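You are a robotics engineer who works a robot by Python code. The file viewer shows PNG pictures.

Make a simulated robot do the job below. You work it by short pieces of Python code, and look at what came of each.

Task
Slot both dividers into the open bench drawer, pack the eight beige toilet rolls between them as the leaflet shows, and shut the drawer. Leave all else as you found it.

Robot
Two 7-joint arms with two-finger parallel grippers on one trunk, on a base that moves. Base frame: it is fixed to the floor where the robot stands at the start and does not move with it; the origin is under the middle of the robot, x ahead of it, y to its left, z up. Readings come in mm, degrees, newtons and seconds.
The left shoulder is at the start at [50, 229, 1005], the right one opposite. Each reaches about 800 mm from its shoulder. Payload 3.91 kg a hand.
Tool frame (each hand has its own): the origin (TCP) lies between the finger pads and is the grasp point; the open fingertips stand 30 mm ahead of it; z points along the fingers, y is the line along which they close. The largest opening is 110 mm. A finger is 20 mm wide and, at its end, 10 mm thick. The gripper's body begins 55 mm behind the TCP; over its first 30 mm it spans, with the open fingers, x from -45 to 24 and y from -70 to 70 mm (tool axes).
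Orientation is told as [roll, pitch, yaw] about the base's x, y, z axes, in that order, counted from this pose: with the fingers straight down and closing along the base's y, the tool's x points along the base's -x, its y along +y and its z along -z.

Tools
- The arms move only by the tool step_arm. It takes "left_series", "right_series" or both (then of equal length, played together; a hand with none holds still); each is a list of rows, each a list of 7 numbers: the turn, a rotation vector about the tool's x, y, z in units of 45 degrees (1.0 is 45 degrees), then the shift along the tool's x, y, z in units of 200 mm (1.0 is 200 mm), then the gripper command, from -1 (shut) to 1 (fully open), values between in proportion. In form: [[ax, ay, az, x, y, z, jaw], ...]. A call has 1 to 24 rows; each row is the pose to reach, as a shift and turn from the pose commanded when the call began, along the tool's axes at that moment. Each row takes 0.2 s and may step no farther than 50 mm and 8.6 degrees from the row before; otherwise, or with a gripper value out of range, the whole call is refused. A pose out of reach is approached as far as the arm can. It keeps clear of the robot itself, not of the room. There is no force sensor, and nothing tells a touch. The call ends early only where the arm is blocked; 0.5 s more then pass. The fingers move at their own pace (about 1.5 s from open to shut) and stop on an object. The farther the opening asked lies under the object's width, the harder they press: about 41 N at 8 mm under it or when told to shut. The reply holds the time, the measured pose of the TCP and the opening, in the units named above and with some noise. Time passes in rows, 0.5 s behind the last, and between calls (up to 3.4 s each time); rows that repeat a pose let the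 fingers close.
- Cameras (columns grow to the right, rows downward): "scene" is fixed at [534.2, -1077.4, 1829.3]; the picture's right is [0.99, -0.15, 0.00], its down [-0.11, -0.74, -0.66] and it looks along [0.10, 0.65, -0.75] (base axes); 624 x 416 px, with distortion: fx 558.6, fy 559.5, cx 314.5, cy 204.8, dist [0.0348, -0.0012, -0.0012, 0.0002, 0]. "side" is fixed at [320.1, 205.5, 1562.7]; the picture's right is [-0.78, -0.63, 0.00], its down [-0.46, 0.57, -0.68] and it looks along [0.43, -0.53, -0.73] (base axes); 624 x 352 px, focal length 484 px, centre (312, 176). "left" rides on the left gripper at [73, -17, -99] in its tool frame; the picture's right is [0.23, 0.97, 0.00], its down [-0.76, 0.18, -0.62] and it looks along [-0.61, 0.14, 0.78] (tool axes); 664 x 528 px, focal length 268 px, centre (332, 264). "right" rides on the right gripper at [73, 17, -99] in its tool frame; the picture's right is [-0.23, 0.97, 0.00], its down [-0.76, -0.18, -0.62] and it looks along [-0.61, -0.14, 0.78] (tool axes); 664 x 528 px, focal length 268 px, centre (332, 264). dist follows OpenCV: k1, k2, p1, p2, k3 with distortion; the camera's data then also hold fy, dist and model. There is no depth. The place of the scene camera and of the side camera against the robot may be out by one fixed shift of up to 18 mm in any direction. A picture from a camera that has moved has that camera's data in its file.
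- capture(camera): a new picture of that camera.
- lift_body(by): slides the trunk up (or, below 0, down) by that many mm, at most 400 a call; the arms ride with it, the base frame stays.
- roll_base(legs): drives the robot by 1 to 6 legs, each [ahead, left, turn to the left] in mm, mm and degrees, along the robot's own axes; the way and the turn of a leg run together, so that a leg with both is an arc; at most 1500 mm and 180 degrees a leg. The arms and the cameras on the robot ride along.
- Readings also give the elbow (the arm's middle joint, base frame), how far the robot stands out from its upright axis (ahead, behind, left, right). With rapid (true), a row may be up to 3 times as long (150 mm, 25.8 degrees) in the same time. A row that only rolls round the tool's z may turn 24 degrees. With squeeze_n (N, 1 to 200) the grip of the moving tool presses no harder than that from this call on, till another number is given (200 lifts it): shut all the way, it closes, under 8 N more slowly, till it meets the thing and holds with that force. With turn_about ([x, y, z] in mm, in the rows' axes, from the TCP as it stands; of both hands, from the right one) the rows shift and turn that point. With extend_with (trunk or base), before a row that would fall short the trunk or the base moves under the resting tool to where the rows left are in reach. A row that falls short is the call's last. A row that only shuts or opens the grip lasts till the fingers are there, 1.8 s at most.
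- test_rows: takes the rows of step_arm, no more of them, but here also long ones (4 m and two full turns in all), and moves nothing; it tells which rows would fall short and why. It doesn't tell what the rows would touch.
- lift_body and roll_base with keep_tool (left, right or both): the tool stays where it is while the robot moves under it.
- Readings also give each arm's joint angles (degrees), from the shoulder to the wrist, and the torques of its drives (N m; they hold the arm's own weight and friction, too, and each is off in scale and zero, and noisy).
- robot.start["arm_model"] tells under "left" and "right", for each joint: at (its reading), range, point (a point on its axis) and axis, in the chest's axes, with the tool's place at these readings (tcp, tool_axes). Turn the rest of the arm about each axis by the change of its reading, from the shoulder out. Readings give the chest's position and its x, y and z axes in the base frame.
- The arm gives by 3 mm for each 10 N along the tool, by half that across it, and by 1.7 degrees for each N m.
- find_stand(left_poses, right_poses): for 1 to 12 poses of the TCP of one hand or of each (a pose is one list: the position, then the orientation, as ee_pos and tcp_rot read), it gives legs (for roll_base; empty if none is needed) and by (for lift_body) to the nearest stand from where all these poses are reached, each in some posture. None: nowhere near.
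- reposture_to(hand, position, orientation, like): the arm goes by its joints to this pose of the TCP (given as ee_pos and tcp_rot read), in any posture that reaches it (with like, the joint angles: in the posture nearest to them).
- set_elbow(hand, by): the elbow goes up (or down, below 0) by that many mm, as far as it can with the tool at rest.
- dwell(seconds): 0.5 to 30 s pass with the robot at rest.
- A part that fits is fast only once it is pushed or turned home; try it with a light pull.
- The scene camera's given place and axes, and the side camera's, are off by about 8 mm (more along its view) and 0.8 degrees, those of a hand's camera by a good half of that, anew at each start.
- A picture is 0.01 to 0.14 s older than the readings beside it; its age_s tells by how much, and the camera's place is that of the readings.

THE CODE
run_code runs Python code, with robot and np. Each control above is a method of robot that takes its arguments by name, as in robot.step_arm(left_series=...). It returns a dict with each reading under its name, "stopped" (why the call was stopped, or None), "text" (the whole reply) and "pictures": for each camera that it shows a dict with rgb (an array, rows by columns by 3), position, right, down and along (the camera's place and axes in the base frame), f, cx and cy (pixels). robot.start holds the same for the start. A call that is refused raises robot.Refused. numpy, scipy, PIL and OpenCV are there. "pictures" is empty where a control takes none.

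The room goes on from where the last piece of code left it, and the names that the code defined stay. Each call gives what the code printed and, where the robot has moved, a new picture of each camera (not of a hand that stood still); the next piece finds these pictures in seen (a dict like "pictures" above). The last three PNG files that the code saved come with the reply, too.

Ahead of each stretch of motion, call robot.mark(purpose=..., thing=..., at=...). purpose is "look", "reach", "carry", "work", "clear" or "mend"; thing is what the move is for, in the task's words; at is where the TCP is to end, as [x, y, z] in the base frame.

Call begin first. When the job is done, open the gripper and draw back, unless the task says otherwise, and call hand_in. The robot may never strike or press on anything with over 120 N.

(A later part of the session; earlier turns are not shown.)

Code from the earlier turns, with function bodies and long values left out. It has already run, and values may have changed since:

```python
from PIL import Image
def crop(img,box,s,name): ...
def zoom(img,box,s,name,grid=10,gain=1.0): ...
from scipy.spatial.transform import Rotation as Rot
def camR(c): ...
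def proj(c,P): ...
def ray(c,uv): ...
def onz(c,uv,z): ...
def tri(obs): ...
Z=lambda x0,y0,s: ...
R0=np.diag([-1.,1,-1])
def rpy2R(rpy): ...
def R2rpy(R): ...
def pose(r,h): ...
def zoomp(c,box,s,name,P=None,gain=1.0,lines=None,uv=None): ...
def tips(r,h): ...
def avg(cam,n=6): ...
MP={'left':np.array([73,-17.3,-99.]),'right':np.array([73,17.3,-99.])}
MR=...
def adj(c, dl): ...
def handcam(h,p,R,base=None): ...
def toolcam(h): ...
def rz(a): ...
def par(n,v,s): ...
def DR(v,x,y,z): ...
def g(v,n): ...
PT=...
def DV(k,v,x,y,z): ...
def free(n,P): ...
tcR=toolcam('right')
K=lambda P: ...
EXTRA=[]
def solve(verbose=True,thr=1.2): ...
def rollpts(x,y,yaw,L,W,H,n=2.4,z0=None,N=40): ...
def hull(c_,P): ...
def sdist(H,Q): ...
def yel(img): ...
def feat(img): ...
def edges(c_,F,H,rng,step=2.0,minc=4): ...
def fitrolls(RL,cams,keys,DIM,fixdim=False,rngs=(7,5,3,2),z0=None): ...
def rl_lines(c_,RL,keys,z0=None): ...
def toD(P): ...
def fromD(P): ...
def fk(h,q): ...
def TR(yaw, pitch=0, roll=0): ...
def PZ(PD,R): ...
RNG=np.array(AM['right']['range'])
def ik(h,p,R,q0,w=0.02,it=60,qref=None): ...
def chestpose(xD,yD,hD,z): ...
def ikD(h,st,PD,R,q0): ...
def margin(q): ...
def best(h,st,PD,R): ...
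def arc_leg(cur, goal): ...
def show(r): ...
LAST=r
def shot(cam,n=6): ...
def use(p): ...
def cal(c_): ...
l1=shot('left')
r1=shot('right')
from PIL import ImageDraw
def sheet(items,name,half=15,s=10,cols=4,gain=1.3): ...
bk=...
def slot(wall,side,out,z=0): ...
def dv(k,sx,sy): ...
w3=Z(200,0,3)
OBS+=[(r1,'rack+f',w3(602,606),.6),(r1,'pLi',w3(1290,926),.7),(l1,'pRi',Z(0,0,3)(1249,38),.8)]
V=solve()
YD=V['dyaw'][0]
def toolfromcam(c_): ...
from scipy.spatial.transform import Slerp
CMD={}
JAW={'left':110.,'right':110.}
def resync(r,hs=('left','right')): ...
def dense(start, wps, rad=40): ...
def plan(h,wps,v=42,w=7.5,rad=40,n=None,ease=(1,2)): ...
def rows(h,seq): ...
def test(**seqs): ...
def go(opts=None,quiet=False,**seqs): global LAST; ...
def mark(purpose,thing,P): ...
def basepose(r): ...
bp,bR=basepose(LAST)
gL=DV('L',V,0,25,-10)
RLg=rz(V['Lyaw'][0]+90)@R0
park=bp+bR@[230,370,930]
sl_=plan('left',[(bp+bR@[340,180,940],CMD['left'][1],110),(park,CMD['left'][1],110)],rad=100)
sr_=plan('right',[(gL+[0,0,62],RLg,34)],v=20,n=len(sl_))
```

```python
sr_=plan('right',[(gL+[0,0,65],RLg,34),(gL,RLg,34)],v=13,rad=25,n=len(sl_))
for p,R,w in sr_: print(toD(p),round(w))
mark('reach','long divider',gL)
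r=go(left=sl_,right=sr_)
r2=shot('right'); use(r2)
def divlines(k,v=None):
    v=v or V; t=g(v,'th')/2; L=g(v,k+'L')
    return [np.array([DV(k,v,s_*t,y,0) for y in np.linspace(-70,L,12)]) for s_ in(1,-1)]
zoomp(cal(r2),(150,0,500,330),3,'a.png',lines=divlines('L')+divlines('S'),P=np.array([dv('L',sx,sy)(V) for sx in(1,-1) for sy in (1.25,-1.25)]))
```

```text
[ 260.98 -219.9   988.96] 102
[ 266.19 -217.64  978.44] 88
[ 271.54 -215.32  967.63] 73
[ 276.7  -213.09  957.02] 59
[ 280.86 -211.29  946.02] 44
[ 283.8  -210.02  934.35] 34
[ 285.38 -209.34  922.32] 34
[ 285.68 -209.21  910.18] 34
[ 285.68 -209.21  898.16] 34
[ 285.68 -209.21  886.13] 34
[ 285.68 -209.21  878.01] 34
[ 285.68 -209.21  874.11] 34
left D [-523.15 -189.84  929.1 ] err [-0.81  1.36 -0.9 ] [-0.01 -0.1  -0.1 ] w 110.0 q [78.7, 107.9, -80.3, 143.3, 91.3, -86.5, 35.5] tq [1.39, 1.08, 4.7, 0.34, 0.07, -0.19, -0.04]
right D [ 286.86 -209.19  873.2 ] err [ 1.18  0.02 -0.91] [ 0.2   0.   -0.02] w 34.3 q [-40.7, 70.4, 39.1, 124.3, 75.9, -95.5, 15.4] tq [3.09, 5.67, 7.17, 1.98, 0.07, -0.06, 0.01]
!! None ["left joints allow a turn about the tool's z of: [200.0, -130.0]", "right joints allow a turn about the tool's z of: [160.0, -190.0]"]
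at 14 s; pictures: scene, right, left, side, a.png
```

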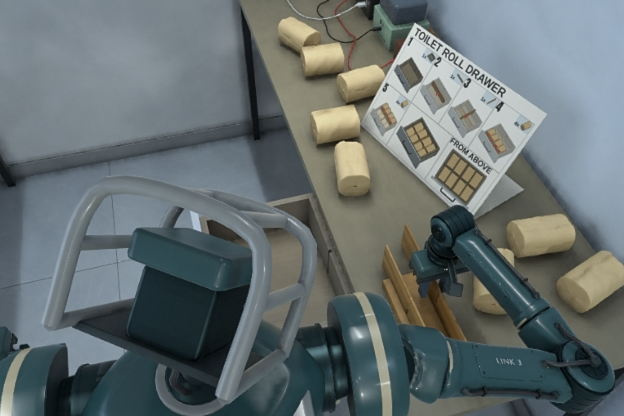

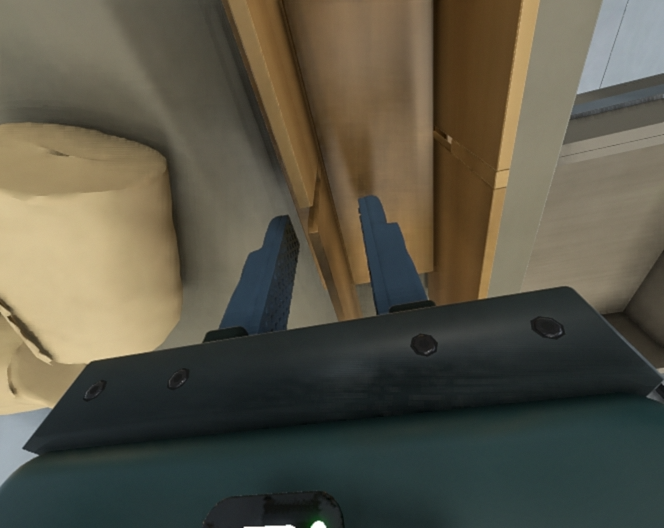

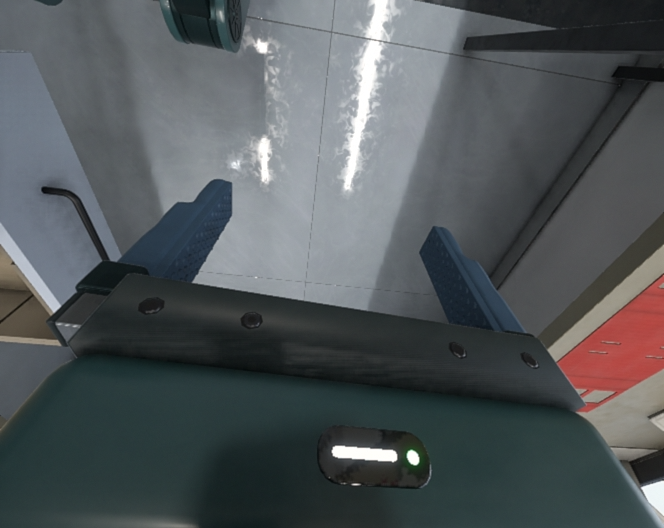

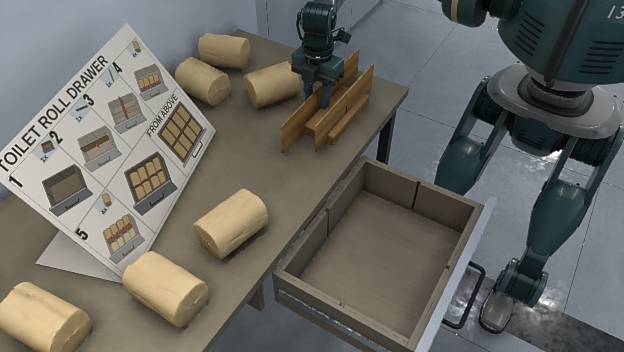

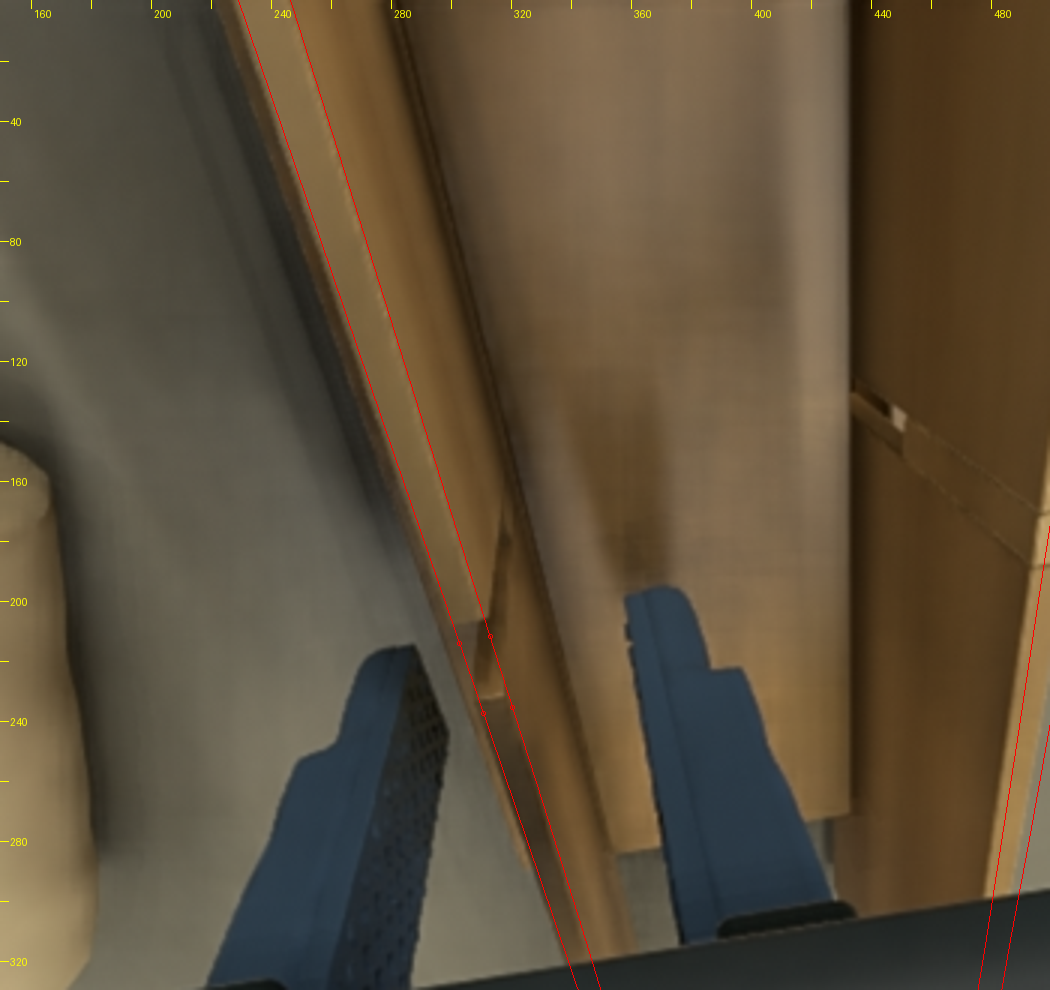

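```python
q3=Z(150,0,3)
tc=adj(toolcam('right'),V['right'])
def onplane(c_,uv,n,d0):
    dd=ray(c_,uv); n=np.array(n,float); return c_['position']+dd*(d0-n@c_['position'])/(n@dd)
print('finger profile',[np.round(onplane(tc,q3(*u),[1,0,0],10),1).tolist() for u in[(624,595),(682,590),(711,668),(743,668),(770,750),(833,900)]])
print('finger profile',[np.round(onplane(tc,q3(*u),[1,0,0],10),1).tolist() for u in[(415,644),(365,657),(337,741),(298,762),(268,835),(207,985)]])
def go(opts=None,**seqs):
    global LAST
    N=max(len(s_) for s_ in seqs.values()); seqs={h:list(s_)+[s_[-1]]*(N-len(s_)) for h,s_ in seqs.items()}
    for i in range(0,N,24):
        r=robot.step_arm(**{h+'_series':rows(h,s_[i:i+24]) for h,s_ in seqs.items()},**(opts or {})); LAST=r; bad=False
        for h,s_ in seqs.items():
            p,R,w=s_[i:i+24][-1]; CMD[h]=(p,R); JAW[h]=w; pm,Rm=pose(r,h)
            er=rz(-YD)@(pm-p); ea=rz(-YD)@Rot.from_matrix(Rm@R.T).as_rotvec(degrees=True)
            print(h,'D',toD(pm),'err',er,ea,'w',r[h+'_grip_width'],'q',r[h+'_joint angles'],'tq',r[h+'_joint torques'],'chest',r['chest position'][2])
            bad|=np.linalg.norm(er)>8
        extra=[l for l in r['text'].split('\n') if not l.startswith(('left_','right_','time_s','trunk travel','robot x','stands out','chest','left joints allow','right joints allow'))]
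        if extra or r['stopped']: print('!!',r['stopped'],extra)
        if bad or r['stopped']: raise RuntimeError('off path')
    return r
def grip(h,w,**o): return go(opts=o,**{h:[(CMD[h][0],CMD[h][1],w)]})
r=grip('right',0)
assert 0<r['right_grip_width']<8 or True
mark('carry','long divider',fromD([0,25,915]))
s_=plan('right',[(gL+[0,0,104],RLg,0),(fromD([60,-20,978]),TR(90),0),(fromD([0,25,915]),TR(90),0)],v=38,rad=[25,70],ease=(3,2))
for p,R,w in s_: print(toD(p))
print(robot.test_rows(right_series=rows('right',s_))['text'])
r3=shot('right')
```

```text
finger profile [[10.0, 17.8, 29.8], [10.0, 26.9, 27.1], [10.0, 27.4, 2.4], [10.0, 31.3, 0.8], [10.0, 30.8, -17.5], [10.0, 31.3, -41.0]]
finger profile [[10.0, -17.6, 28.8], [10.0, -26.3, 28.1], [10.0, -26.0, 3.4], [10.0, -31.2, -0.1], [10.0, -31.3, -15.6], [10.0, -31.3, -38.9]]
right D [ 286.86 -209.19  873.1 ] err [ 1.18  0.02 -1.01] [ 0.2   0.1  -0.02] w 3.8 q [-40.7, 70.4, 39.1, 124.3, 75.9, -95.5, 15.4] tq [3.21, 6.0, 6.82, 1.44, -0.02, -0.02, -0.03] chest 1118.2
[ 285.68 -209.21  883.47]
[ 285.68 -209.21  901.15]
[ 285.68 -209.21  928.19]
[ 284.65 -208.34  963.35]
[ 261.98 -189.34  978.1 ]
[ 234.9  -166.64  978.08]
[ 206.69 -142.98  978.07]
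[ 179.61 -120.28  978.06]
[152.53 -97.58 978.04]
[124.32 -73.92 978.03]
[ 97.8  -51.76 977.28]
[ 70.65 -29.45 971.79]
[ 44.6   -8.69 959.02]
[ 21.6    8.8  937.68]
[  7.2   19.6  922.56]
[ -0.  25. 915.]
right hand would fall short: row 14, 15, 16 (row 14: joint 1, 2 at its end (1 is at the shoulder); short by 6.0 mm and 0.0 degrees; another posture of the arm reaches the last pose; with extend_with the robot looks for a place from which the rows are in reach)
at 15 s; pictures: scene, right, side
```

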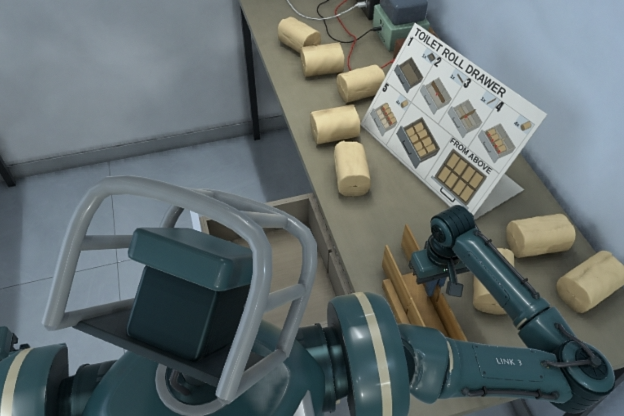

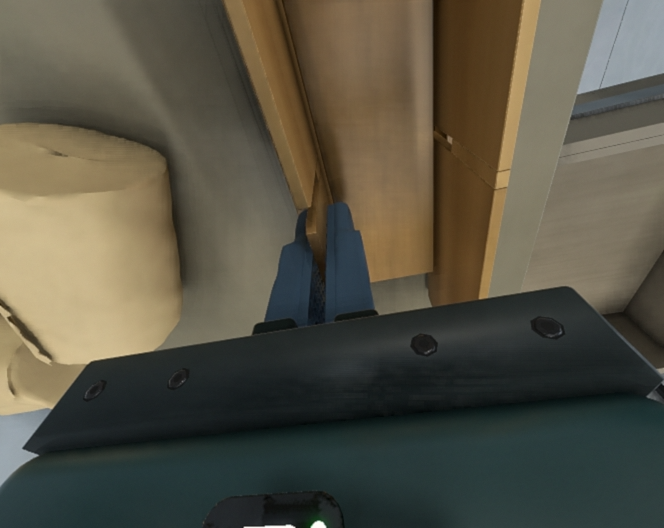

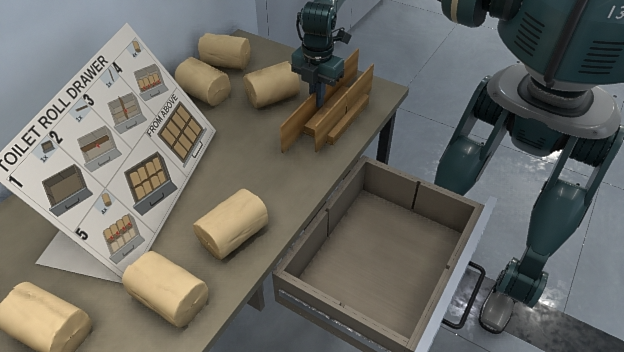

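```python
def tst(wps,h='right',**k):
    s_=plan(h,wps,**k); t=robot.test_rows(**{h+'_series':rows(h,s_[:24])})['text']; return len(s_),t[:150]
up=gL+[0,0,100]
for name,wps in {
 'x first':[(up,RLg,0),(fromD([130,-200,974]),TR(90),0),(fromD([0,-100,915]),TR(90),0),(fromD([0,25,915]),TR(90),0)],
 'y first':[(up,RLg,0),(fromD([260,-30,974]),TR(90),0),(fromD([100,25,974]),TR(90),0),(fromD([0,25,915]),TR(90),0)],
 'early down':[(up,RLg,0),(fromD([190,-190,974]),TR(90),0),(fromD([120,-140,900]),TR(90),0),(fromD([0,25,900]),TR(90),0)],
 'early down2':[(up,RLg,0),(fromD([195,-209,974]),TR(90),0),(fromD([160,-190,895]),TR(90),0),(fromD([0,25,895]),TR(90),0)],
}.items(): print(name,tst(wps,v=45,rad=25))
print(toD(LAST['right_elbow']))
```

```text
x first (14, 'right hand would fall short: row 12, 13, 14 (row 12: joint 1, 2 at its end (1 is at the shoulder); short by 22.0 mm and 0.0 degrees; another posture o')
y first (14, 'right hand would fall short: row 12, 13, 14 (row 12: joint 1, 2 at its end (1 is at the shoulder); short by 9.0 mm and 0.0 degrees; another posture of')
early down (13, 'right hand would fall short: row 11, 12, 13 (row 11: joint 1, 2 at its end (1 is at the shoulder); short by 5.0 mm and 0.0 degrees; another posture of')
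early down2 (14, 'right hand would fall short: row 12, 13, 14 (row 12: joint 1, 2 at its end (1 is at the shoulder); short by 9.0 mm and 0.0 degrees; another posture of')
[ 348.77 -502.31 1038.1 ]
at 15 s; pictures: scene, side
```

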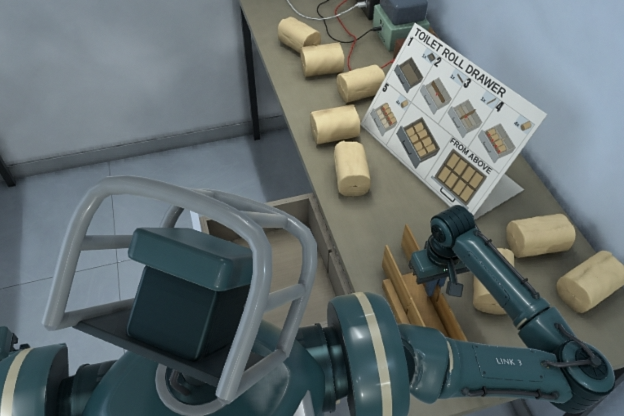

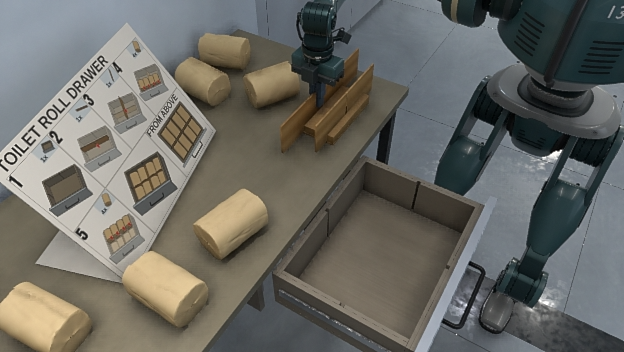

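```python
def chest(r): return np.array(r['chest position'],float),np.array(r['chest axes']).T
def sim(h,q,seq,ch,start=None,W=np.ones(7),sub=4):
    q=np.array(q,float); out=[]; c_,Rc=ch
    pp,RR,_,_=fk(h,q); prev=(Rc@pp+c_,Rc@RR)
    for p,R,w in seq:
        for t in (np.arange(sub)+1)/sub:
            pt=Rc.T@(prev[0]+(p-prev[0])*t-c_); Rt=Rc.T@(Rot.from_rotvec(Rot.from_matrix(R@prev[1].T).as_rotvec()*t).as_matrix()@prev[1])
            for it in range(3):
                pp,RR,P,A=fk(h,q); e_=np.r_[pt-pp,Rot.from_matrix(Rt@RR.T).as_rotvec()*300]; J=np.r_[np.cross(A,pp-P).T,A.T*300]
                Wi=1/W.copy()
                for k in range(3):
                    dq=np.degrees(Wi*(J.T@np.linalg.solve((J*Wi)@J.T+4*np.eye(6),e_)))
                    hit=((q+dq<RNG[:,0])&(dq<0))|((q+dq>RNG[:,1])&(dq>0))
                    if not (hit&(Wi>0)).any(): break
                    Wi[hit]=0
                q=np.clip(q+dq,RNG[:,0]-.2,RNG[:,1]+.2)
        pp,RR,P,A=fk(h,q); out.append((q.copy(),np.linalg.norm(pt-pp),toD(Rc@P[3]+c_))); prev=(p,R)
    return out
ch=chest(LAST)
print(sim('right',[-27.5,75.4,50.4,129.6,94,-115.2,31],sr_,ch)[-1])
print(sim('left',[68,3.9,-66.8,104.5,72.2,-115.2,92.1],sl_,ch)[-1])
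qn=LAST['right_joint angles']
s_=plan('right',[(gL+[0,0,104],RLg,0),(fromD([60,-20,978]),TR(90),0),(fromD([0,25,915]),TR(90),0)],v=38,rad=[25,70],ease=(3,2))
for o in sim('right',qn,s_,ch): print(o)
print('trunk lift')
for o in sim('right',qn,s_[3:],(ch[0]+[0,0,100],ch[1])): print(o)
```

```text
(array([-35.95,  68.79,  36.17, 124.28,  74.89, -98.13,  15.06]), np.float64(1.832576989805247e-10), array([ 344.94, -501.67, 1026.81]))
(array([ 46.26, 112.77, -54.1 , 143.44,  95.15, -74.27,  35.22]), np.float64(2.4864178700208524e-09), array([-695.76, -423.91, 1199.27]))
(array([-40.04,  70.94,  40.43, 124.6 ,  77.34, -97.18,  15.87]), np.float64(1.0220917828086663e-09), array([ 348.96, -501.32, 1040.25]))
(array([ -39.05,   71.34,   42.97,  125.03,   79.45, -100.13,   16.23]), np.float64(2.731650197701796e-09), array([ 350.02, -498.82, 1041.94]))
(array([ -37.28,   72.4 ,   46.5 ,  125.29,   82.91, -104.34,   17.  ]), np.float64(5.412627092233264e-09), array([ 352.35, -493.49, 1046.23]))
(array([ -34.67,   74.79,   50.29,  124.89,   87.83, -109.03,   18.57]), np.float64(7.438224562690718e-09), array([ 356.6, -483.7, 1056.2]))
(array([ -33.48,   82.36,   47.79,  124.84,   92.79, -105.17,   24.64]), np.float64(6.368270103122765e-09), array([ 364.89, -460.5 , 1088.61]))
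(array([-34.89,  91.36,  44.58, 124.5 ,  96.44, -97.33,  30.24]), np.float64(1.0020454807314565e-08), array([ 367.86, -433.31, 1127.55]))
(array([-37.92, 101.17,  43.62, 123.23, 100.17, -89.47,  34.98]), np.float64(1.7805638578792457e-08), array([ 362.88, -399.96, 1167.31]))
(array([-41.6 , 110.01,  44.6 , 121.18, 103.36, -83.4 ,  38.65]), np.float64(1.2634711530071302e-08), array([ 351.13, -365.48, 1197.92]))
(array([-45.27, 118.06,  46.47, 118.33, 106.14, -78.96,  41.6 ]), np.float64(9.834819169354826e-09), array([ 334.58, -331.22, 1220.02]))
(array([-48.79, 125.72,  48.73, 114.57, 108.69, -75.77,  43.97]), np.float64(9.215541141963394e-09), array([ 313.85, -297.43, 1235.53]))
(array([-51.87, 132.41,  50.81, 110.36, 110.76, -73.76,  45.61]), np.float64(6.219273904846617e-09), array([ 292.07, -267.98, 1244.38]))
(array([-55.22, 138.89,  52.58, 105.59, 112.24, -71.98,  46.91]), np.float64(6.2844296076389326e-09), array([ 268.11, -239.5 , 1247.38]))
(array([-58.92, 144.89,  53.78, 100.66, 112.88, -70.12,  47.94]), np.float64(6.079316126602907e-09), array([ 243.73, -213.16, 1243.74]))
(array([-63.16, 146.28,  56.14,  99.22, 110.12, -68.38,  49.78]), np.float64(12.507502630246014), array([ 238.12, -200.51, 1228.79]))
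(array([-63.16, 146.28,  54.64, 100.24, 109.56, -64.85,  50.33]), np.float64(28.950888965159262), array([ 238.37, -200.49, 1228.33]))
(array([-63.16, 146.28,  53.93, 100.72, 109.27, -63.16,  50.59]), np.float64(37.37109924993813), array([ 238.49, -200.48, 1228.11]))
trunk lift
(array([-40.82,  71.1 ,  36.95, 123.87,  75.21, -93.46,  15.93]), np.float64(1.9149106824036273e-09), array([ 348.84, -501.85, 1140.32]))
(array([-37.58,  78.88,  32.59, 124.83,  79.64, -90.53,  22.82]), np.float64(7.334504405433652e-08), array([ 360.68, -473.41, 1168.87]))
(array([-37.56,  92.15,  26.24, 124.48,  84.94, -79.7 ,  30.55]), np.float64(3.0191178441694674e-08), array([ 367.99, -430.56, 1223.45]))
(array([-43.37, 105.65,  27.21, 123.22,  90.29, -69.47,  36.82]), np.float64(2.443822694088991e-08), array([ 359.37, -379.8 , 1273.15]))
(array([-49.04, 115.22,  31.01, 121.17,  93.96, -64.08,  41.32]), np.float64(1.9416894675613775e-08), array([ 343.44, -336.44, 1297.93]))
(array([-53.56, 123.15,  34.87, 118.32,  97.07, -61.  ,  44.75]), np.float64(1.411175859098607e-08), array([ 324.18, -298.65, 1311.35]))
(array([-57.39, 130.45,  38.59, 114.56, 100.1 , -59.23,  47.3 ]), np.float64(1.1787263046986977e-08), array([ 301.87, -264.37, 1318.49]))
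(array([-60.56, 136.74,  41.72, 110.3 , 102.74, -58.42,  48.89]), np.float64(7.43120670353787e-09), array([ 279.37, -236.02, 1320.62]))
(array([-64.02, 142.93,  44.41, 105.19, 104.89, -57.79,  49.98]), np.float64(7.470305202335051e-09), array([ 254.77, -209.26, 1317.36]))
(array([-65.05, 146.71,  44.2 , 102.65, 106.43, -55.  ,  50.44]), np.float64(13.615173476226877), array([ 238.74, -195.94, 1317.73]))
(array([-65.05, 146.71,  43.2 , 103.57, 105.51, -51.15,  51.35]), np.float64(42.15824336550176), array([ 238.95, -195.98, 1317.45]))
(array([-65.05, 146.71,  42.43, 104.16, 104.88, -48.65,  51.91]), np.float64(61.27311369758235), array([ 239.11, -196.02, 1317.24]))
(array([-65.05, 146.71,  42.07, 104.42, 104.58, -47.47,  52.18]), np.float64(70.98601551628147), array([ 239.19, -196.04, 1317.14]))
at 15 s; pictures: none, as the robot has not moved
```

```python
def swivel(h,q,dz,ch):
    q=np.array(q,float); p0,R0_,P,_=fk(h,q); z0=P[3][2]
    for i in range(400):
        pp,RR,P,A=fk(h,q); J=np.r_[np.cross(A,pp-P).T,A.T*300]; nvec=np.linalg.svd(J)[2][-1]
        ez=sum(nvec[j]*np.cross(A[j],P[3]-P[j])[2] for j in range(3)); rem=z0+dz-P[3][2]
        if abs(rem)<1: break
        e_=np.r_[p0-pp,Rot.from_matrix(R0_@RR.T).as_rotvec()*300]
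        qq=q+nvec*np.sign(ez*rem)*.5+np.degrees(np.linalg.pinv(J)@e_)
        if (qq<RNG[:,0]).any() or (qq>RNG[:,1]).any(): break
        q=qq
    return q
for lift in (60,100):
  for dz in(-40,-70,-100):
    ch2=(ch[0]+[0,0,lift],ch[1]); qs=swivel('right',qn,dz,ch)
    o=sim('right',qs,s_[(2 if lift==60 else 3):],ch2); print(lift,dz,qs,'->',o[len(o)//3][0],o[-1])
# joint-space line to the other posture
qa=sim('right',qn,s_[:4],ch)[-1][0]
st=(*toD(ch[0])[:2],84.4,ch[0][2])
for tgt,seed in(([0,25,930],[70,35,-75,100,80,-95,65]),([100,-60,990],[60,55,-60,110,80,-100,50])):
    c_,Rc=ch; qb=ik('right',Rc.T@(fromD(tgt)-c_),Rc.T@TR(90),np.array(seed,float),qref=np.array(seed,float))[0]; print(qb)
    for t in np.linspace(0,1,6):
        pp,RR,P,A=fk('right',qa+(qb-qa)*t); print('  ',toD(Rc@pp+c_),R2rpy(rz(-YD)@Rc@RR))
```

```text
60 -40 [ -28.61   63.85   32.47  124.3    71.42 -103.43   13.04] -> [-28.3  109.43  17.52 124.04  97.89 -70.64  34.83] (array([-64.43, 146.66,  46.69, 102.99, 106.55, -53.58,  51.5 ]), np.float64(54.42234524291233), array([ 238.36, -197.08, 1281.02]))
60 -70 [ -21.71   58.35   30.05  124.3    67.47 -109.62   10.62] -> [  21.08   65.79  -11.62  124.04   76.59 -111.34   32.91] (array([  56.23,   24.18,  -54.28,   89.29,   57.69, -107.11,   44.86]), np.float64(3.1750314963483146e-10), array([ 192.52, -192.42, 1026.9 ]))
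60 -100 [ -16.73   53.43   29.12  124.3    63.6  -114.93    8.02] -> [  20.57   64.7   -10.53  124.04   75.92 -112.45   32.62] (array([  56.33,   24.25,  -54.45,   89.29,   57.83, -107.  ,   44.93]), np.float64(3.172222823985756e-10), array([ 192.86, -192.3 , 1027.39]))
100 -40 [ -28.61   63.85   32.47  124.3    71.42 -103.43   13.04] -> [  25.67   59.78  -22.83  121.16   69.11 -108.53   34.86] (array([  48.89,   21.22,  -49.35,   86.98,   49.14, -106.1 ,   40.21]), np.float64(3.582772239952595e-10), array([ 176.9 , -207.69, 1034.3 ]))
100 -70 [ -21.71   58.35   30.05  124.3    67.47 -109.62   10.62] -> [  21.87   53.86  -15.88  121.16   64.68 -114.47   32.14] (array([  48.99,   21.31,  -49.54,   86.98,   49.31, -106.  ,   40.3 ]), np.float64(3.5873651625077327e-10), array([ 177.33, -207.51, 1034.79]))
100 -100 [ -16.73   53.43   29.12  124.3    63.6  -114.93    8.02] -> [  21.77   53.65  -15.68  121.16   64.52 -114.67   32.03] (array([  48.94,   21.27,  -49.45,   86.98,   49.23, -106.05,   40.26]), np.float64(3.585654622398408e-10), array([ 177.12, -207.6 , 1034.55]))
[  78.82   30.53  -74.03   90.95   80.4  -100.25   52.75]
   [ 284.63 -208.36  963.35] [-0.  -0.  90.1]
   [ 262.68 -178.92  916.01] [12.37  1.12 80.58]
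   [ 201.9  -123.89  884.42] [21.63  4.36 79.28]
   [118.37 -63.67 881.7 ] [23.79  6.43 83.7 ]
   [ 40.67 -15.72 900.14] [16.41  5.52 88.65]
   [ -0.01  24.98 930.  ] [-0.  0. 90.]
[  72.62   50.82  -56.35  111.78   86.86 -112.46   51.65]
   [ 284.63 -208.36  963.35] [-0.  -0.  90.1]
   [ 261.06 -187.76  943.25] [ 7.2   0.11 84.97]
   [ 221.83 -154.24  934.38] [12.44  1.02 84.07]
   [ 174.6  -117.06  941.18] [13.66  1.72 86.16]
   [130.08 -84.75 961.3 ] [ 9.56  1.58 88.96]
   [ 99.99 -60.02 990.  ] [-0.  0. 90.]
at 15 s; pictures: none, as the robot has not moved
```

```python
print('cam-derived err',rz(-YD)@(toolfromcam(r2)[0]-CMD['right'][0]),rz(-YD)@(toolfromcam(r3)[0]-CMD['right'][0]))
GRASP_L=(CMD['right'][0].copy(),CMD['right'][1].copy())
mark('carry','long divider',fromD([0,25,915]))
r=robot.lift_body(by=100); show(r)
r=robot.set_elbow(hand='right',by=-65); show(r); LAST=r
resync(r); CMD['right']=(CMD['right'][0],RLg)
s_=plan('right',[(fromD([60,-20,975]),TR(90),0),(fromD([0,25,915]),TR(90),0)],v=40,rad=70,ease=(2,2))
print(robot.test_rows(right_series=rows('right',s_))['text'])
```

```text
cam-derived err [ 1.02 -1.59 -1.44] [ 1.01 -1.58 -1.54]
t 16.4 stopped None
left D [-522.23 -189.75 1029.1 ] rpy [-0.1   0.   84.67] w 110.0 q [77.1, 107.8, -78.4, 143.2, 91.8, -86.5, 35.8] elb [-705.43 -429.41 1234.5 ]
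right D [ 286.75 -209.98  971.5 ] rpy [ 0.   -0.2  90.07] w 3.3 q [-40.4, 70.3, 39.2, 124.4, 76.0, -95.9, 15.4] elb [ 348.5  -504.49 1136.5 ]
base D [-175.28 -456.11] 84.6 chest z 1216.7 out [335.0, 295.0, 594.0, 591.0]
t 17.5 stopped None
left D [-523.33 -190.52 1030.  ] rpy [-0.1   0.   84.67] w 110.0 q [77.3, 107.8, -78.1, 143.3, 92.1, -86.8, 35.8] elb [-704.2  -427.65 1237.3 ]
right D [ 286.46 -209.95  971.8 ] rpy [ 0.1  -0.2  90.07] w 3.3 q [-23.8, 60.6, 31.0, 124.4, 69.4, -107.7, 11.7] elb [ 327.18 -495.34 1075.8 ]
base D [-175.28 -456.11] 84.6 chest z 1215.5 out [335.0, 295.0, 594.0, 572.0]
every row is in reach
at 18 s; pictures: scene, right, left, side
```

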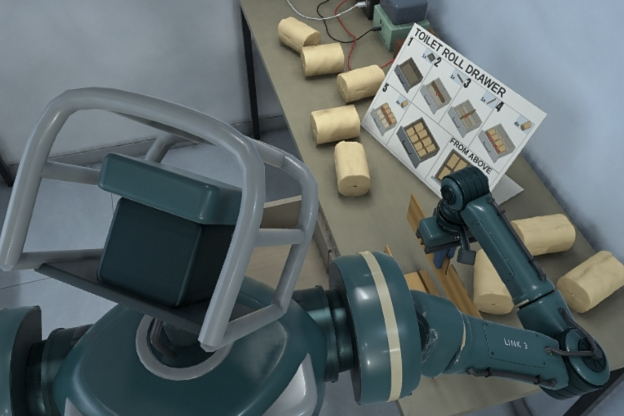

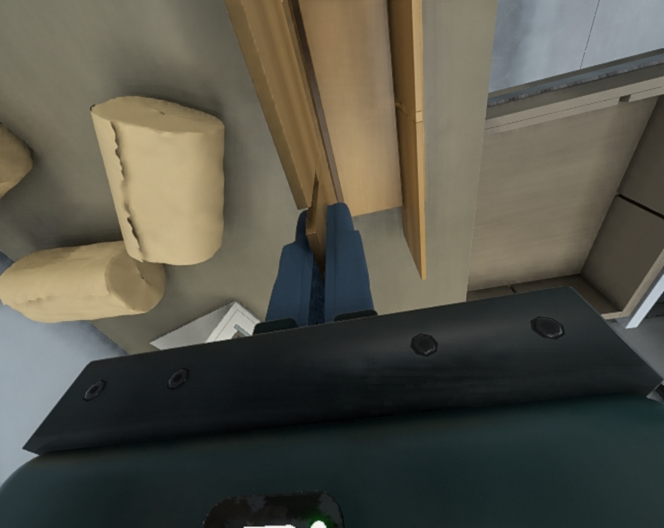

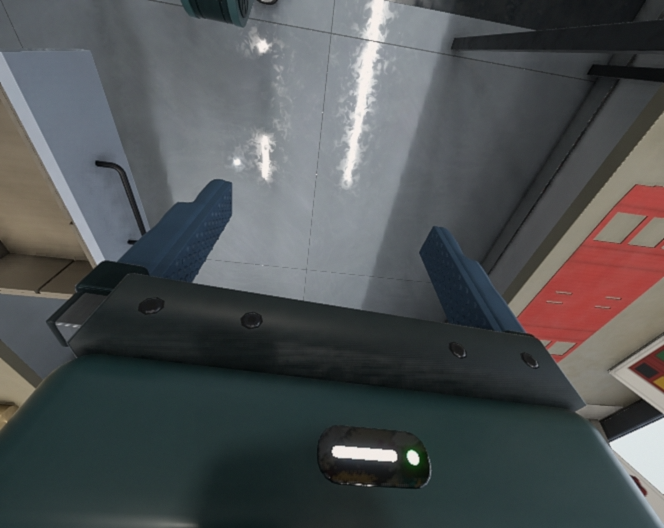

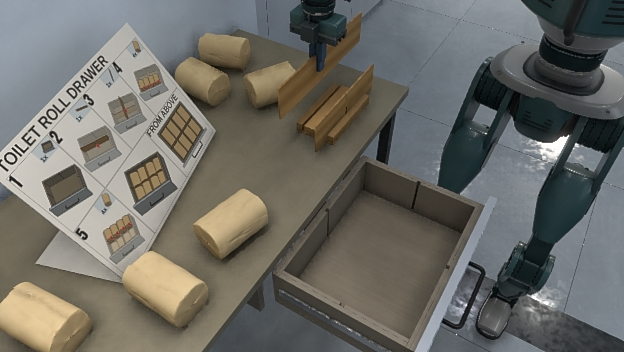

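```python
r4=shot('right'); sd4=shot('side')
r=go(right=s_)
r5=shot('right'); sd5=shot('side')
print('cam-derived err',rz(-YD)@(toolfromcam(r5)[0]-CMD['right'][0]),R2rpy(rz(-YD)@toolfromcam(r5)[1]))
def slotlines(wall,v=None):
    v=v or V
    return [np.array([slot(wall,1,0,1)(v),slot(wall,1,0)(v),slot(wall,1,1)(v),slot(wall,-1,1)(v),slot(wall,-1,0)(v),slot(wall,-1,0,1)(v)])]
rim=[np.array([PT[k](V) for k in('FL','BL','BR','FR','FL')])]
def held(p,R,xc,half,ztop=-10.5,h=80):
    return [np.array([p+R@[xc+sx*half,0,zz] for sx,zz in((1,ztop),(1,ztop+h),(-1,ztop+h),(-1,ztop),(1,ztop))])]
SL_=sum([slotlines(w_) for w_ in'LRBF'],[])
zoomp(cal(r5),(100,0,600,340),2.6,'a.png',lines=SL_,gain=1.3)
zoomp(cal(sd5),(270,60,500,352),4.5,'b.png',lines=SL_+held(*pose(r,'right'),25,175.9),gain=1.3)
```

```text
right D [ -0.66  25.04 916.6 ] err [-0.66  0.04  1.6 ] [ 0.   -0.1   0.07] w 3.3 q [58.6, 26.9, -64.4, 87.3, 61.5, -97.8, 46.6] tq [12.13, 0.24, 7.38, 3.99, 0.03, 0.02, 0.01] chest 1217.4
cam-derived err [-0.49  0.11  2.78] [-0.08 -0.2  90.16]
at 20 s; pictures: scene, right, side, a.png, b.png
```

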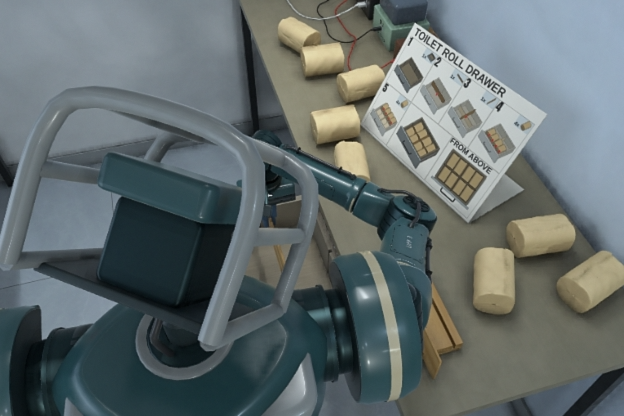

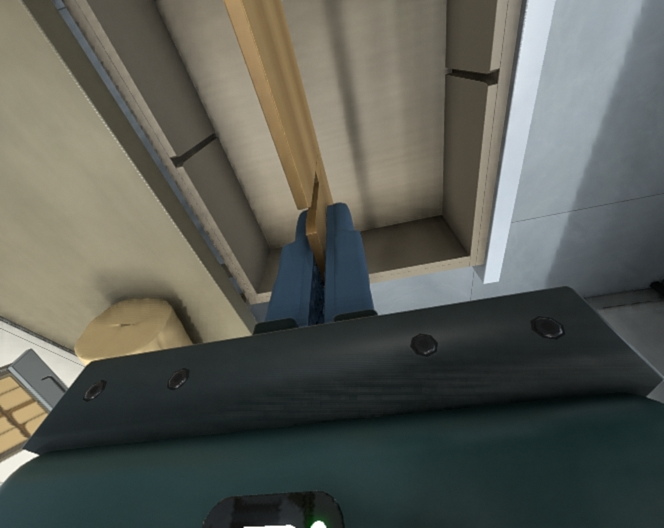

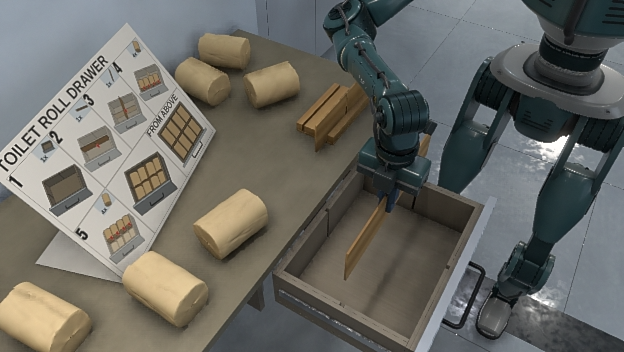

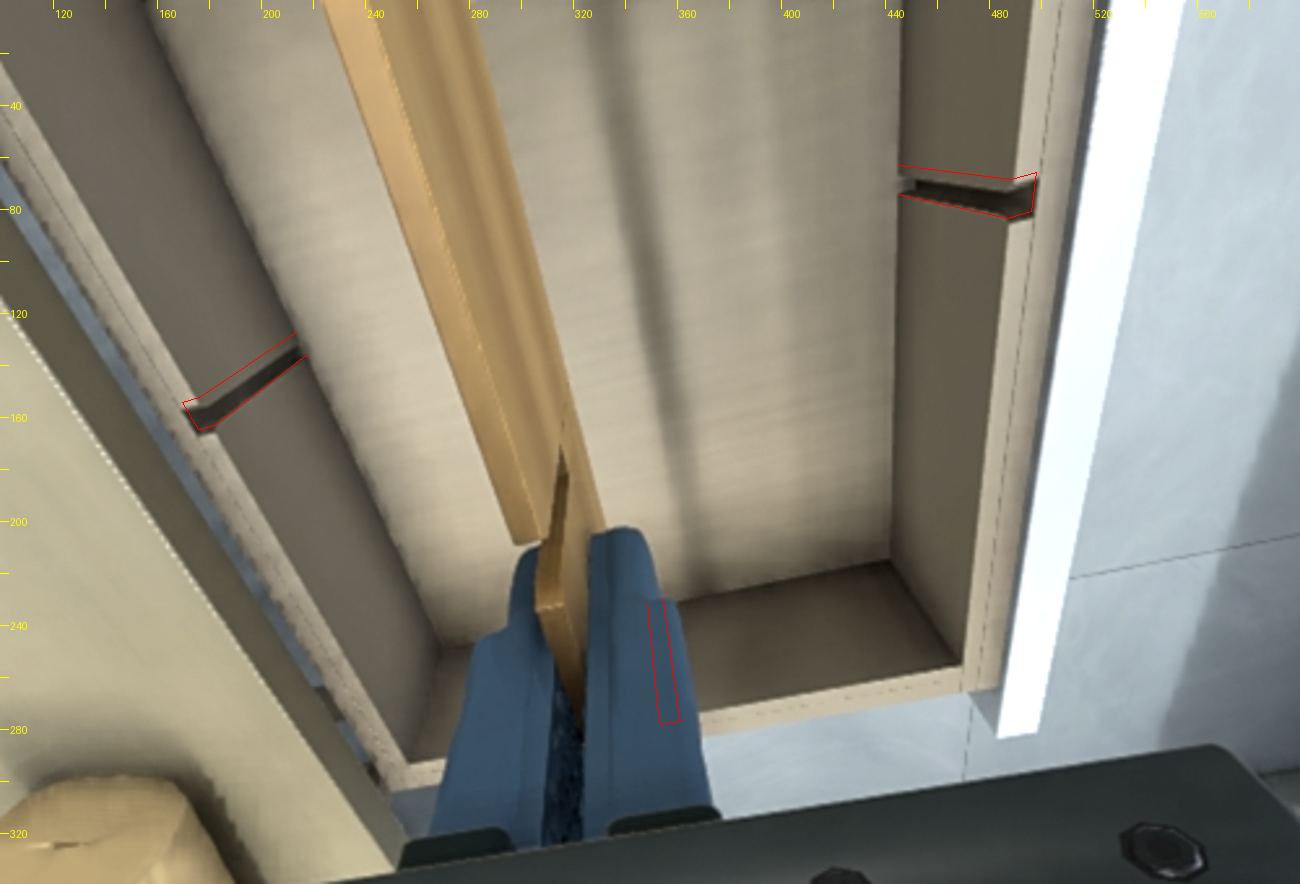

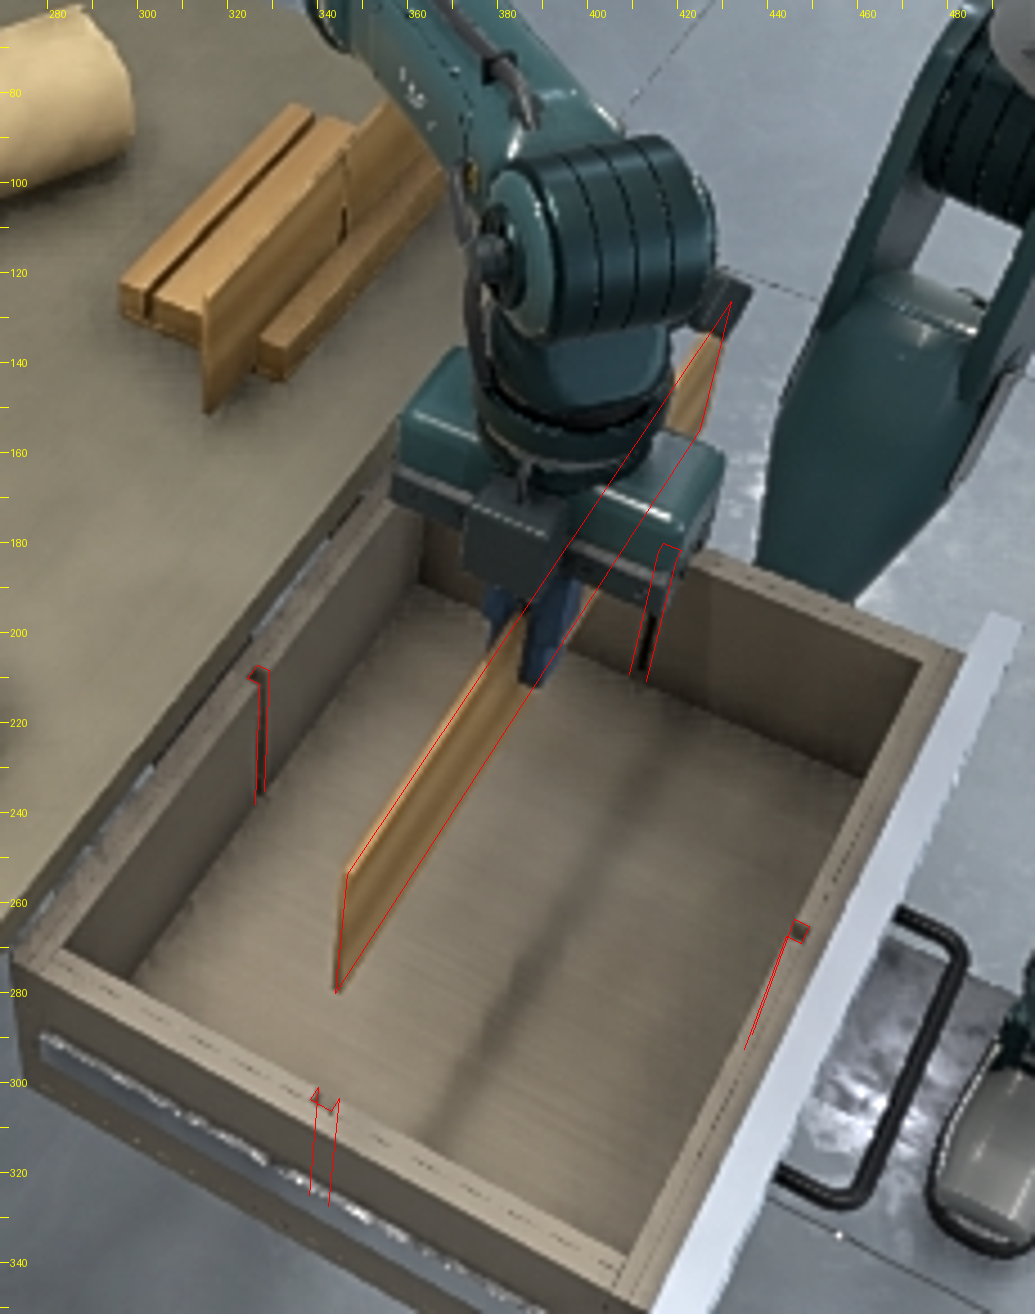

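```python
use(r5); use(r4)
C5=cal(r5)
bk=sheet([(r5,proj(C5,PT['sB'](V))[0]),(r5,proj(C5,PT['sF'](V))[0]),(r5,proj(C5,PT['BL'](V))[0]),(r5,proj(C5,PT['FL'](V))[0]),
 (r5,proj(C5,PT['sBbot'](V))[0]),(r5,proj(C5,PT['sFbot'](V))[0]),(r5,proj(C5,PT['FLbot'](V))[0]),(r5,proj(C5,PT['pLi'](V))[0]+[8,0]),
 (r5,(308,220)),(r5,(236,16)),(r5,(284,16)),(r5,(320,190)),
 (r2,(308,220)),(r2,(502,180)),(sd5,(345,266)),(sd5,(424,142))],'a.png',half=15,s=10)
```

```text
at 20 s; pictures: a.png
```

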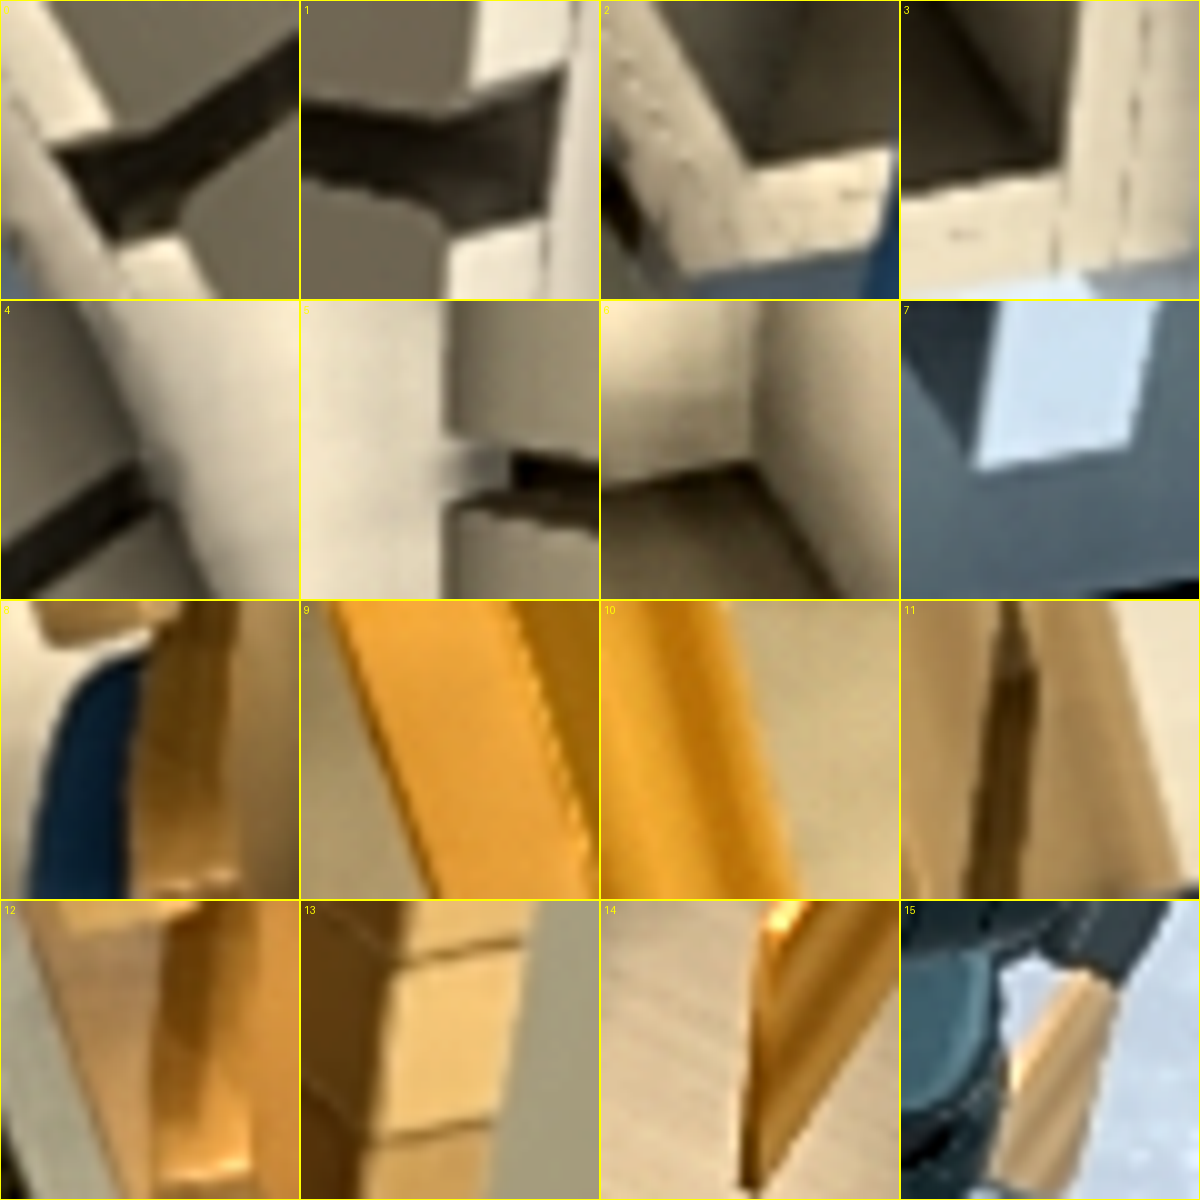

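```python
# drop the old notch observations that assumed equal widths, and slot-bottom edges that assumed no flare
keep=[]
for i,o in enumerate(OBS):
    if i in (84,86,92) or 94<=i<=101: continue
    keep.append(o)
print([ (i,o[0]['cam'],o[2]) for i,o in enumerate(OBS) if i in (84,92,93,94,101,102)])
par('nwS',5.7,2)
def dv2(k,sx,sy): return lambda v:DV(k,v,sx*g(v,'th')/2,sy*g(v,'nw' if k=='L' else 'nwS')/2,0)
OBS[:]=[o for i,o in enumerate(OBS) if not (94<=i<=101)]
OBS[:]=[o for i,o in enumerate(OBS) if not (o[0] is l1 and np.allclose(o[2],[165.5,186.2],atol=.3)) and not (o[0] is r1 and np.allclose(o[2],[605.9,176.5],atol=.3))]
o1=lambda x0,y0,ox,oy:(lambda X,Y:np.array([x0+(X-ox)/10,y0+(Y-oy)/10]))
bL=o1(273,147,0,900); bS=o1(353,120,300,900)
OBS+=[(r1,dv2('L',1,-1),bL(100,1020),.5),(r1,dv2('L',-1,-1),bL(143,1003),.5),(r1,dv2('L',1,1),bL(156,1142),.5),(r1,dv2('L',-1,1),bL(196,1127),.5),
(r1,dv2('S',1,-1),bS(425,1020),.5),(r1,dv2('S',-1,-1),bS(477,1004),.5),(r1,dv2('S',1,1),bS(448,1103),.5),(r1,dv2('S',-1,1),bS(499,1088),.5)]
OBS+=[(r2,dv2('L',1,-1),bk(70,937),.7),(r2,dv2('L',-1,-1),bk(190,913),.7),(r2,dv2('L',1,1),bk(160,1182),.7),(r2,dv2('L',-1,1),bk(252,1166),.7),
(r2,dv2('S',1,-1),bk(398,966),.6),(r2,dv2('S',-1,-1),bk(522,942),.6),(r2,dv2('S',1,1),bk(371,1141),.6),(r2,dv2('S',-1,1),bk(494,1123),.6)]
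OBS+=[(r5,slot('B',-1,1),bk(48,150),.5),(r5,slot('B',-1,0),bk(115,126),.5),(r5,slot('B',1,1),bk(115,250),.5),(r5,slot('B',1,0),bk(181,233),.5),
(r5,slot('F',-1,0),bk(470,92),.5),(r5,slot('F',-1,1),bk(563,65),.5),(r5,slot('F',1,0),bk(449,240),.5),(r5,slot('F',1,1),bk(545,217),.5),
(r5,'BL',bk(750,168),.4),(r5,'FL',bk(1061,169),.4),(r5,'sFbot',bk(446,475),.7),(r5,'FLbot',bk(753,460),.5),(r5,'pLi',bk(973,471),.4),(r5,'pLo',bk(1130,446),.4)]
# held divider, tool frame
par('hp',[25,0,-10.5],[5,.3,5]); par('hr',[0,0,0],[.2,1,.2])
def HD(v,x,y,z,n='h'): return v[n+'p']+Rot.from_rotvec(v[n+'r'],degrees=True).as_matrix()@np.array([x,y,z],float)
hp=lambda sx,sy:(lambda v:HD(v,sx*g(v,'nw')/2,sy*g(v,'th')/2,0))
hl=lambda sy,z:((lambda v:HD(v,0,sy*g(v,'th')/2,z*g(v,'dh'))),(lambda v:HD(v,40,sy*g(v,'th')/2,z*g(v,'dh'))))
OBS+=[(tcR,hp(1,-1),bk(45,650),.7),(tcR,hp(1,1),bk(157,629),.7),(tcR,hp(-1,-1),bk(140,895),.7),(tcR,hp(-1,1),bk(240,877),.7),
(tcR,hl(-1,0),bk(328,610),.5),(tcR,hl(-1,0),bk(432,890),.5),(tcR,hl(1,0),bk(515,610),.5),(tcR,hl(1,0),bk(592,870),.5),(tcR,hl(1,1),bk(730,610),.7),(tcR,hl(1,1),bk(800,885),.7),(tcR,hl(1,1),bk(1112,605),.7),(tcR,hl(1,1),bk(1180,870),.7)]
def tooltrue(c_,v):
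    cc=adj(c_,v[c_['nz']]) if c_.get('nz') in v else c_
    return toolfromcam(cc)
def inhand(c_,f): 
    def F(v):
        p,R=tooltrue(c_,v); return p+R@f(v)
    return F
OBS+=[(sd5,inhand(r5,lambda v:HD(v,-g(v,'LL'),0,0)),bk(772,928),.5),(sd5,inhand(r5,lambda v:HD(v,-g(v,'LL'),0,g(v,'dh'))),bk(752,1192),.5)]
def rd(c_,r,s=.7):  # the arm reading as a second measurement of the same pose
    p=np.array(r[c_['cam']+'_ee_pos']); EXTRA.append(lambda v:(tooltrue(c_,v)[0]-p)/s)
rd(r5,LAST)
V=solve(thr=1.3)
p,R=tooltrue(r5,V); print('tool',toD(p),R2rpy(rz(-V['dyaw'][0])@R))
for sx in(1,-1): print('bottom corner',toD(p+R@HD(V,sx*g(V,'LL'),0,g(V,'dh'))))
```

```text
[(84, 'left', array([165.5, 186.2])), (92, 'right', array([605.9, 176.5])), (93, 'right', array([624.4, 290.8])), (94, 'right', array([283., 159.])), (101, 'right', array([372.9, 138.8])), (102, 'right', array([353.4, 314. ]))]
res 46 side sRbot [-0.78  1.2 ]
res 54 right pRb [-2.45  1.07]
res 56 right sF [1.27 0.49]
res 60 right - [-0.26  2.02]
res 62 right - [0.85 1.07]
scene [ 0.77 -0.8  -0.44  1.62 -9.61 -2.81] +- [0.16 0.16 0.11 3.74 3.52 1.94]
side [ 0.4   0.07  0.05 -1.76 -4.72 -0.58] +- [0.16 0.15 0.11 2.65 2.91 1.8 ]
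left [ 0.34 -0.09  0.12 -1.15  1.91 -1.27] +- [0.15 0.13 0.12 0.52 0.54 0.7 ]
right [-0.04  0.04 -0.39  2.11 -0.39  9.22] +- [0.11 0.09 0.09 0.34 0.44 0.61]
dc [ 569.59 -334.68  763.11] +- [0.4  0.47 0.71]
dyaw [7.19] +- [0.09]
dD [130.69] +- [0.23]
dW [171.69] +- [0.29]
dfl [-96.7] +- [0.85]
pxo [-164.46] +- [0.42]
pxi [-147.04] +- [0.38]
pW [214.4] +- [0.39]
ptop [6.46] +- [0.52]
pbot [-129.66] +- [1.22]
hW [75.9] +- [1.11]
hz [-59.99] +- [1.54]
zt [883.65] +- [0.84]
Lc [ 882.82 -531.67] +- [0.58 0.67]
Lyaw [7.25] +- [0.15]
LL [176.18] +- [0.53]
Sc [ 821.37 -539.29] +- [0.54 0.61]
Syaw [7.32] +- [0.15]
SL [135.14] +- [0.46]
dh [80.09] +- [0.9]
rack+f [ 791.57 -453.    824.15] +- [0.69 0.88 1.3 ]
rack-f [ 813.75 -629.55  822.75] +- [1.13 1.14 1.68]
rack+fb [ 791.7  -453.38  800.29] +- [1.04 1.11 1.57]
nl0 [ 0.02 -0.01  0.01  0.11  0.17  0.07] +- [0.09 0.09 0.1  0.64 0.63 0.67]
nr0 [ 0.03  0.02  0.06 -0.1   0.13 -0.61] +- [0.09 0.08 0.08 0.6  0.57 0.6 ]
sw [9.59] +- [0.17]
sdp [6.7] +- [0.14]
th [3.67] +- [0.09]
nw [9.78] +- [0.18]
nz1 [ 0.05 -0.01  0.01 -0.01  0.85 -0.36] +- [0.09 0.09 0.09 0.51 0.6  0.62]
nz2 [-0.01 -0.04 -0.02 -0.33 -0.34  0.18] +- [0.08 0.08 0.07 0.52 0.54 0.51]
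nz3 [ 0.03 -0.02 -0.01  0.49  1.36  0.05] +- [0.1  0.1  0.09 0.52 0.59 0.51]
nz6 [-0.08  0.05 -0.05 -0.15 -1.23  0.53] +- [0.09 0.08 0.07 0.44 0.51 0.41]
nz5 [-0. -0.  0. -0.  0.  0.] +- [0.1 0.1 0.1 0.7 0.7 0.7]
nwS [5.79] +- [0.18]
hp [ 25.47  -0.05 -11.91] +- [0.56 0.24 1.  ]
hr [-0.    0.63  0.02] +- [0.14 0.55 0.14]
tool [ -0.44  24.02 916.5 ] [-0.07 -0.12 90.13]
bottom corner [   0.08 -178.36  849.83]
bottom corner [ -0.59 173.99 846.7 ]
at 20 s; pictures: none, as the robot has not moved
```

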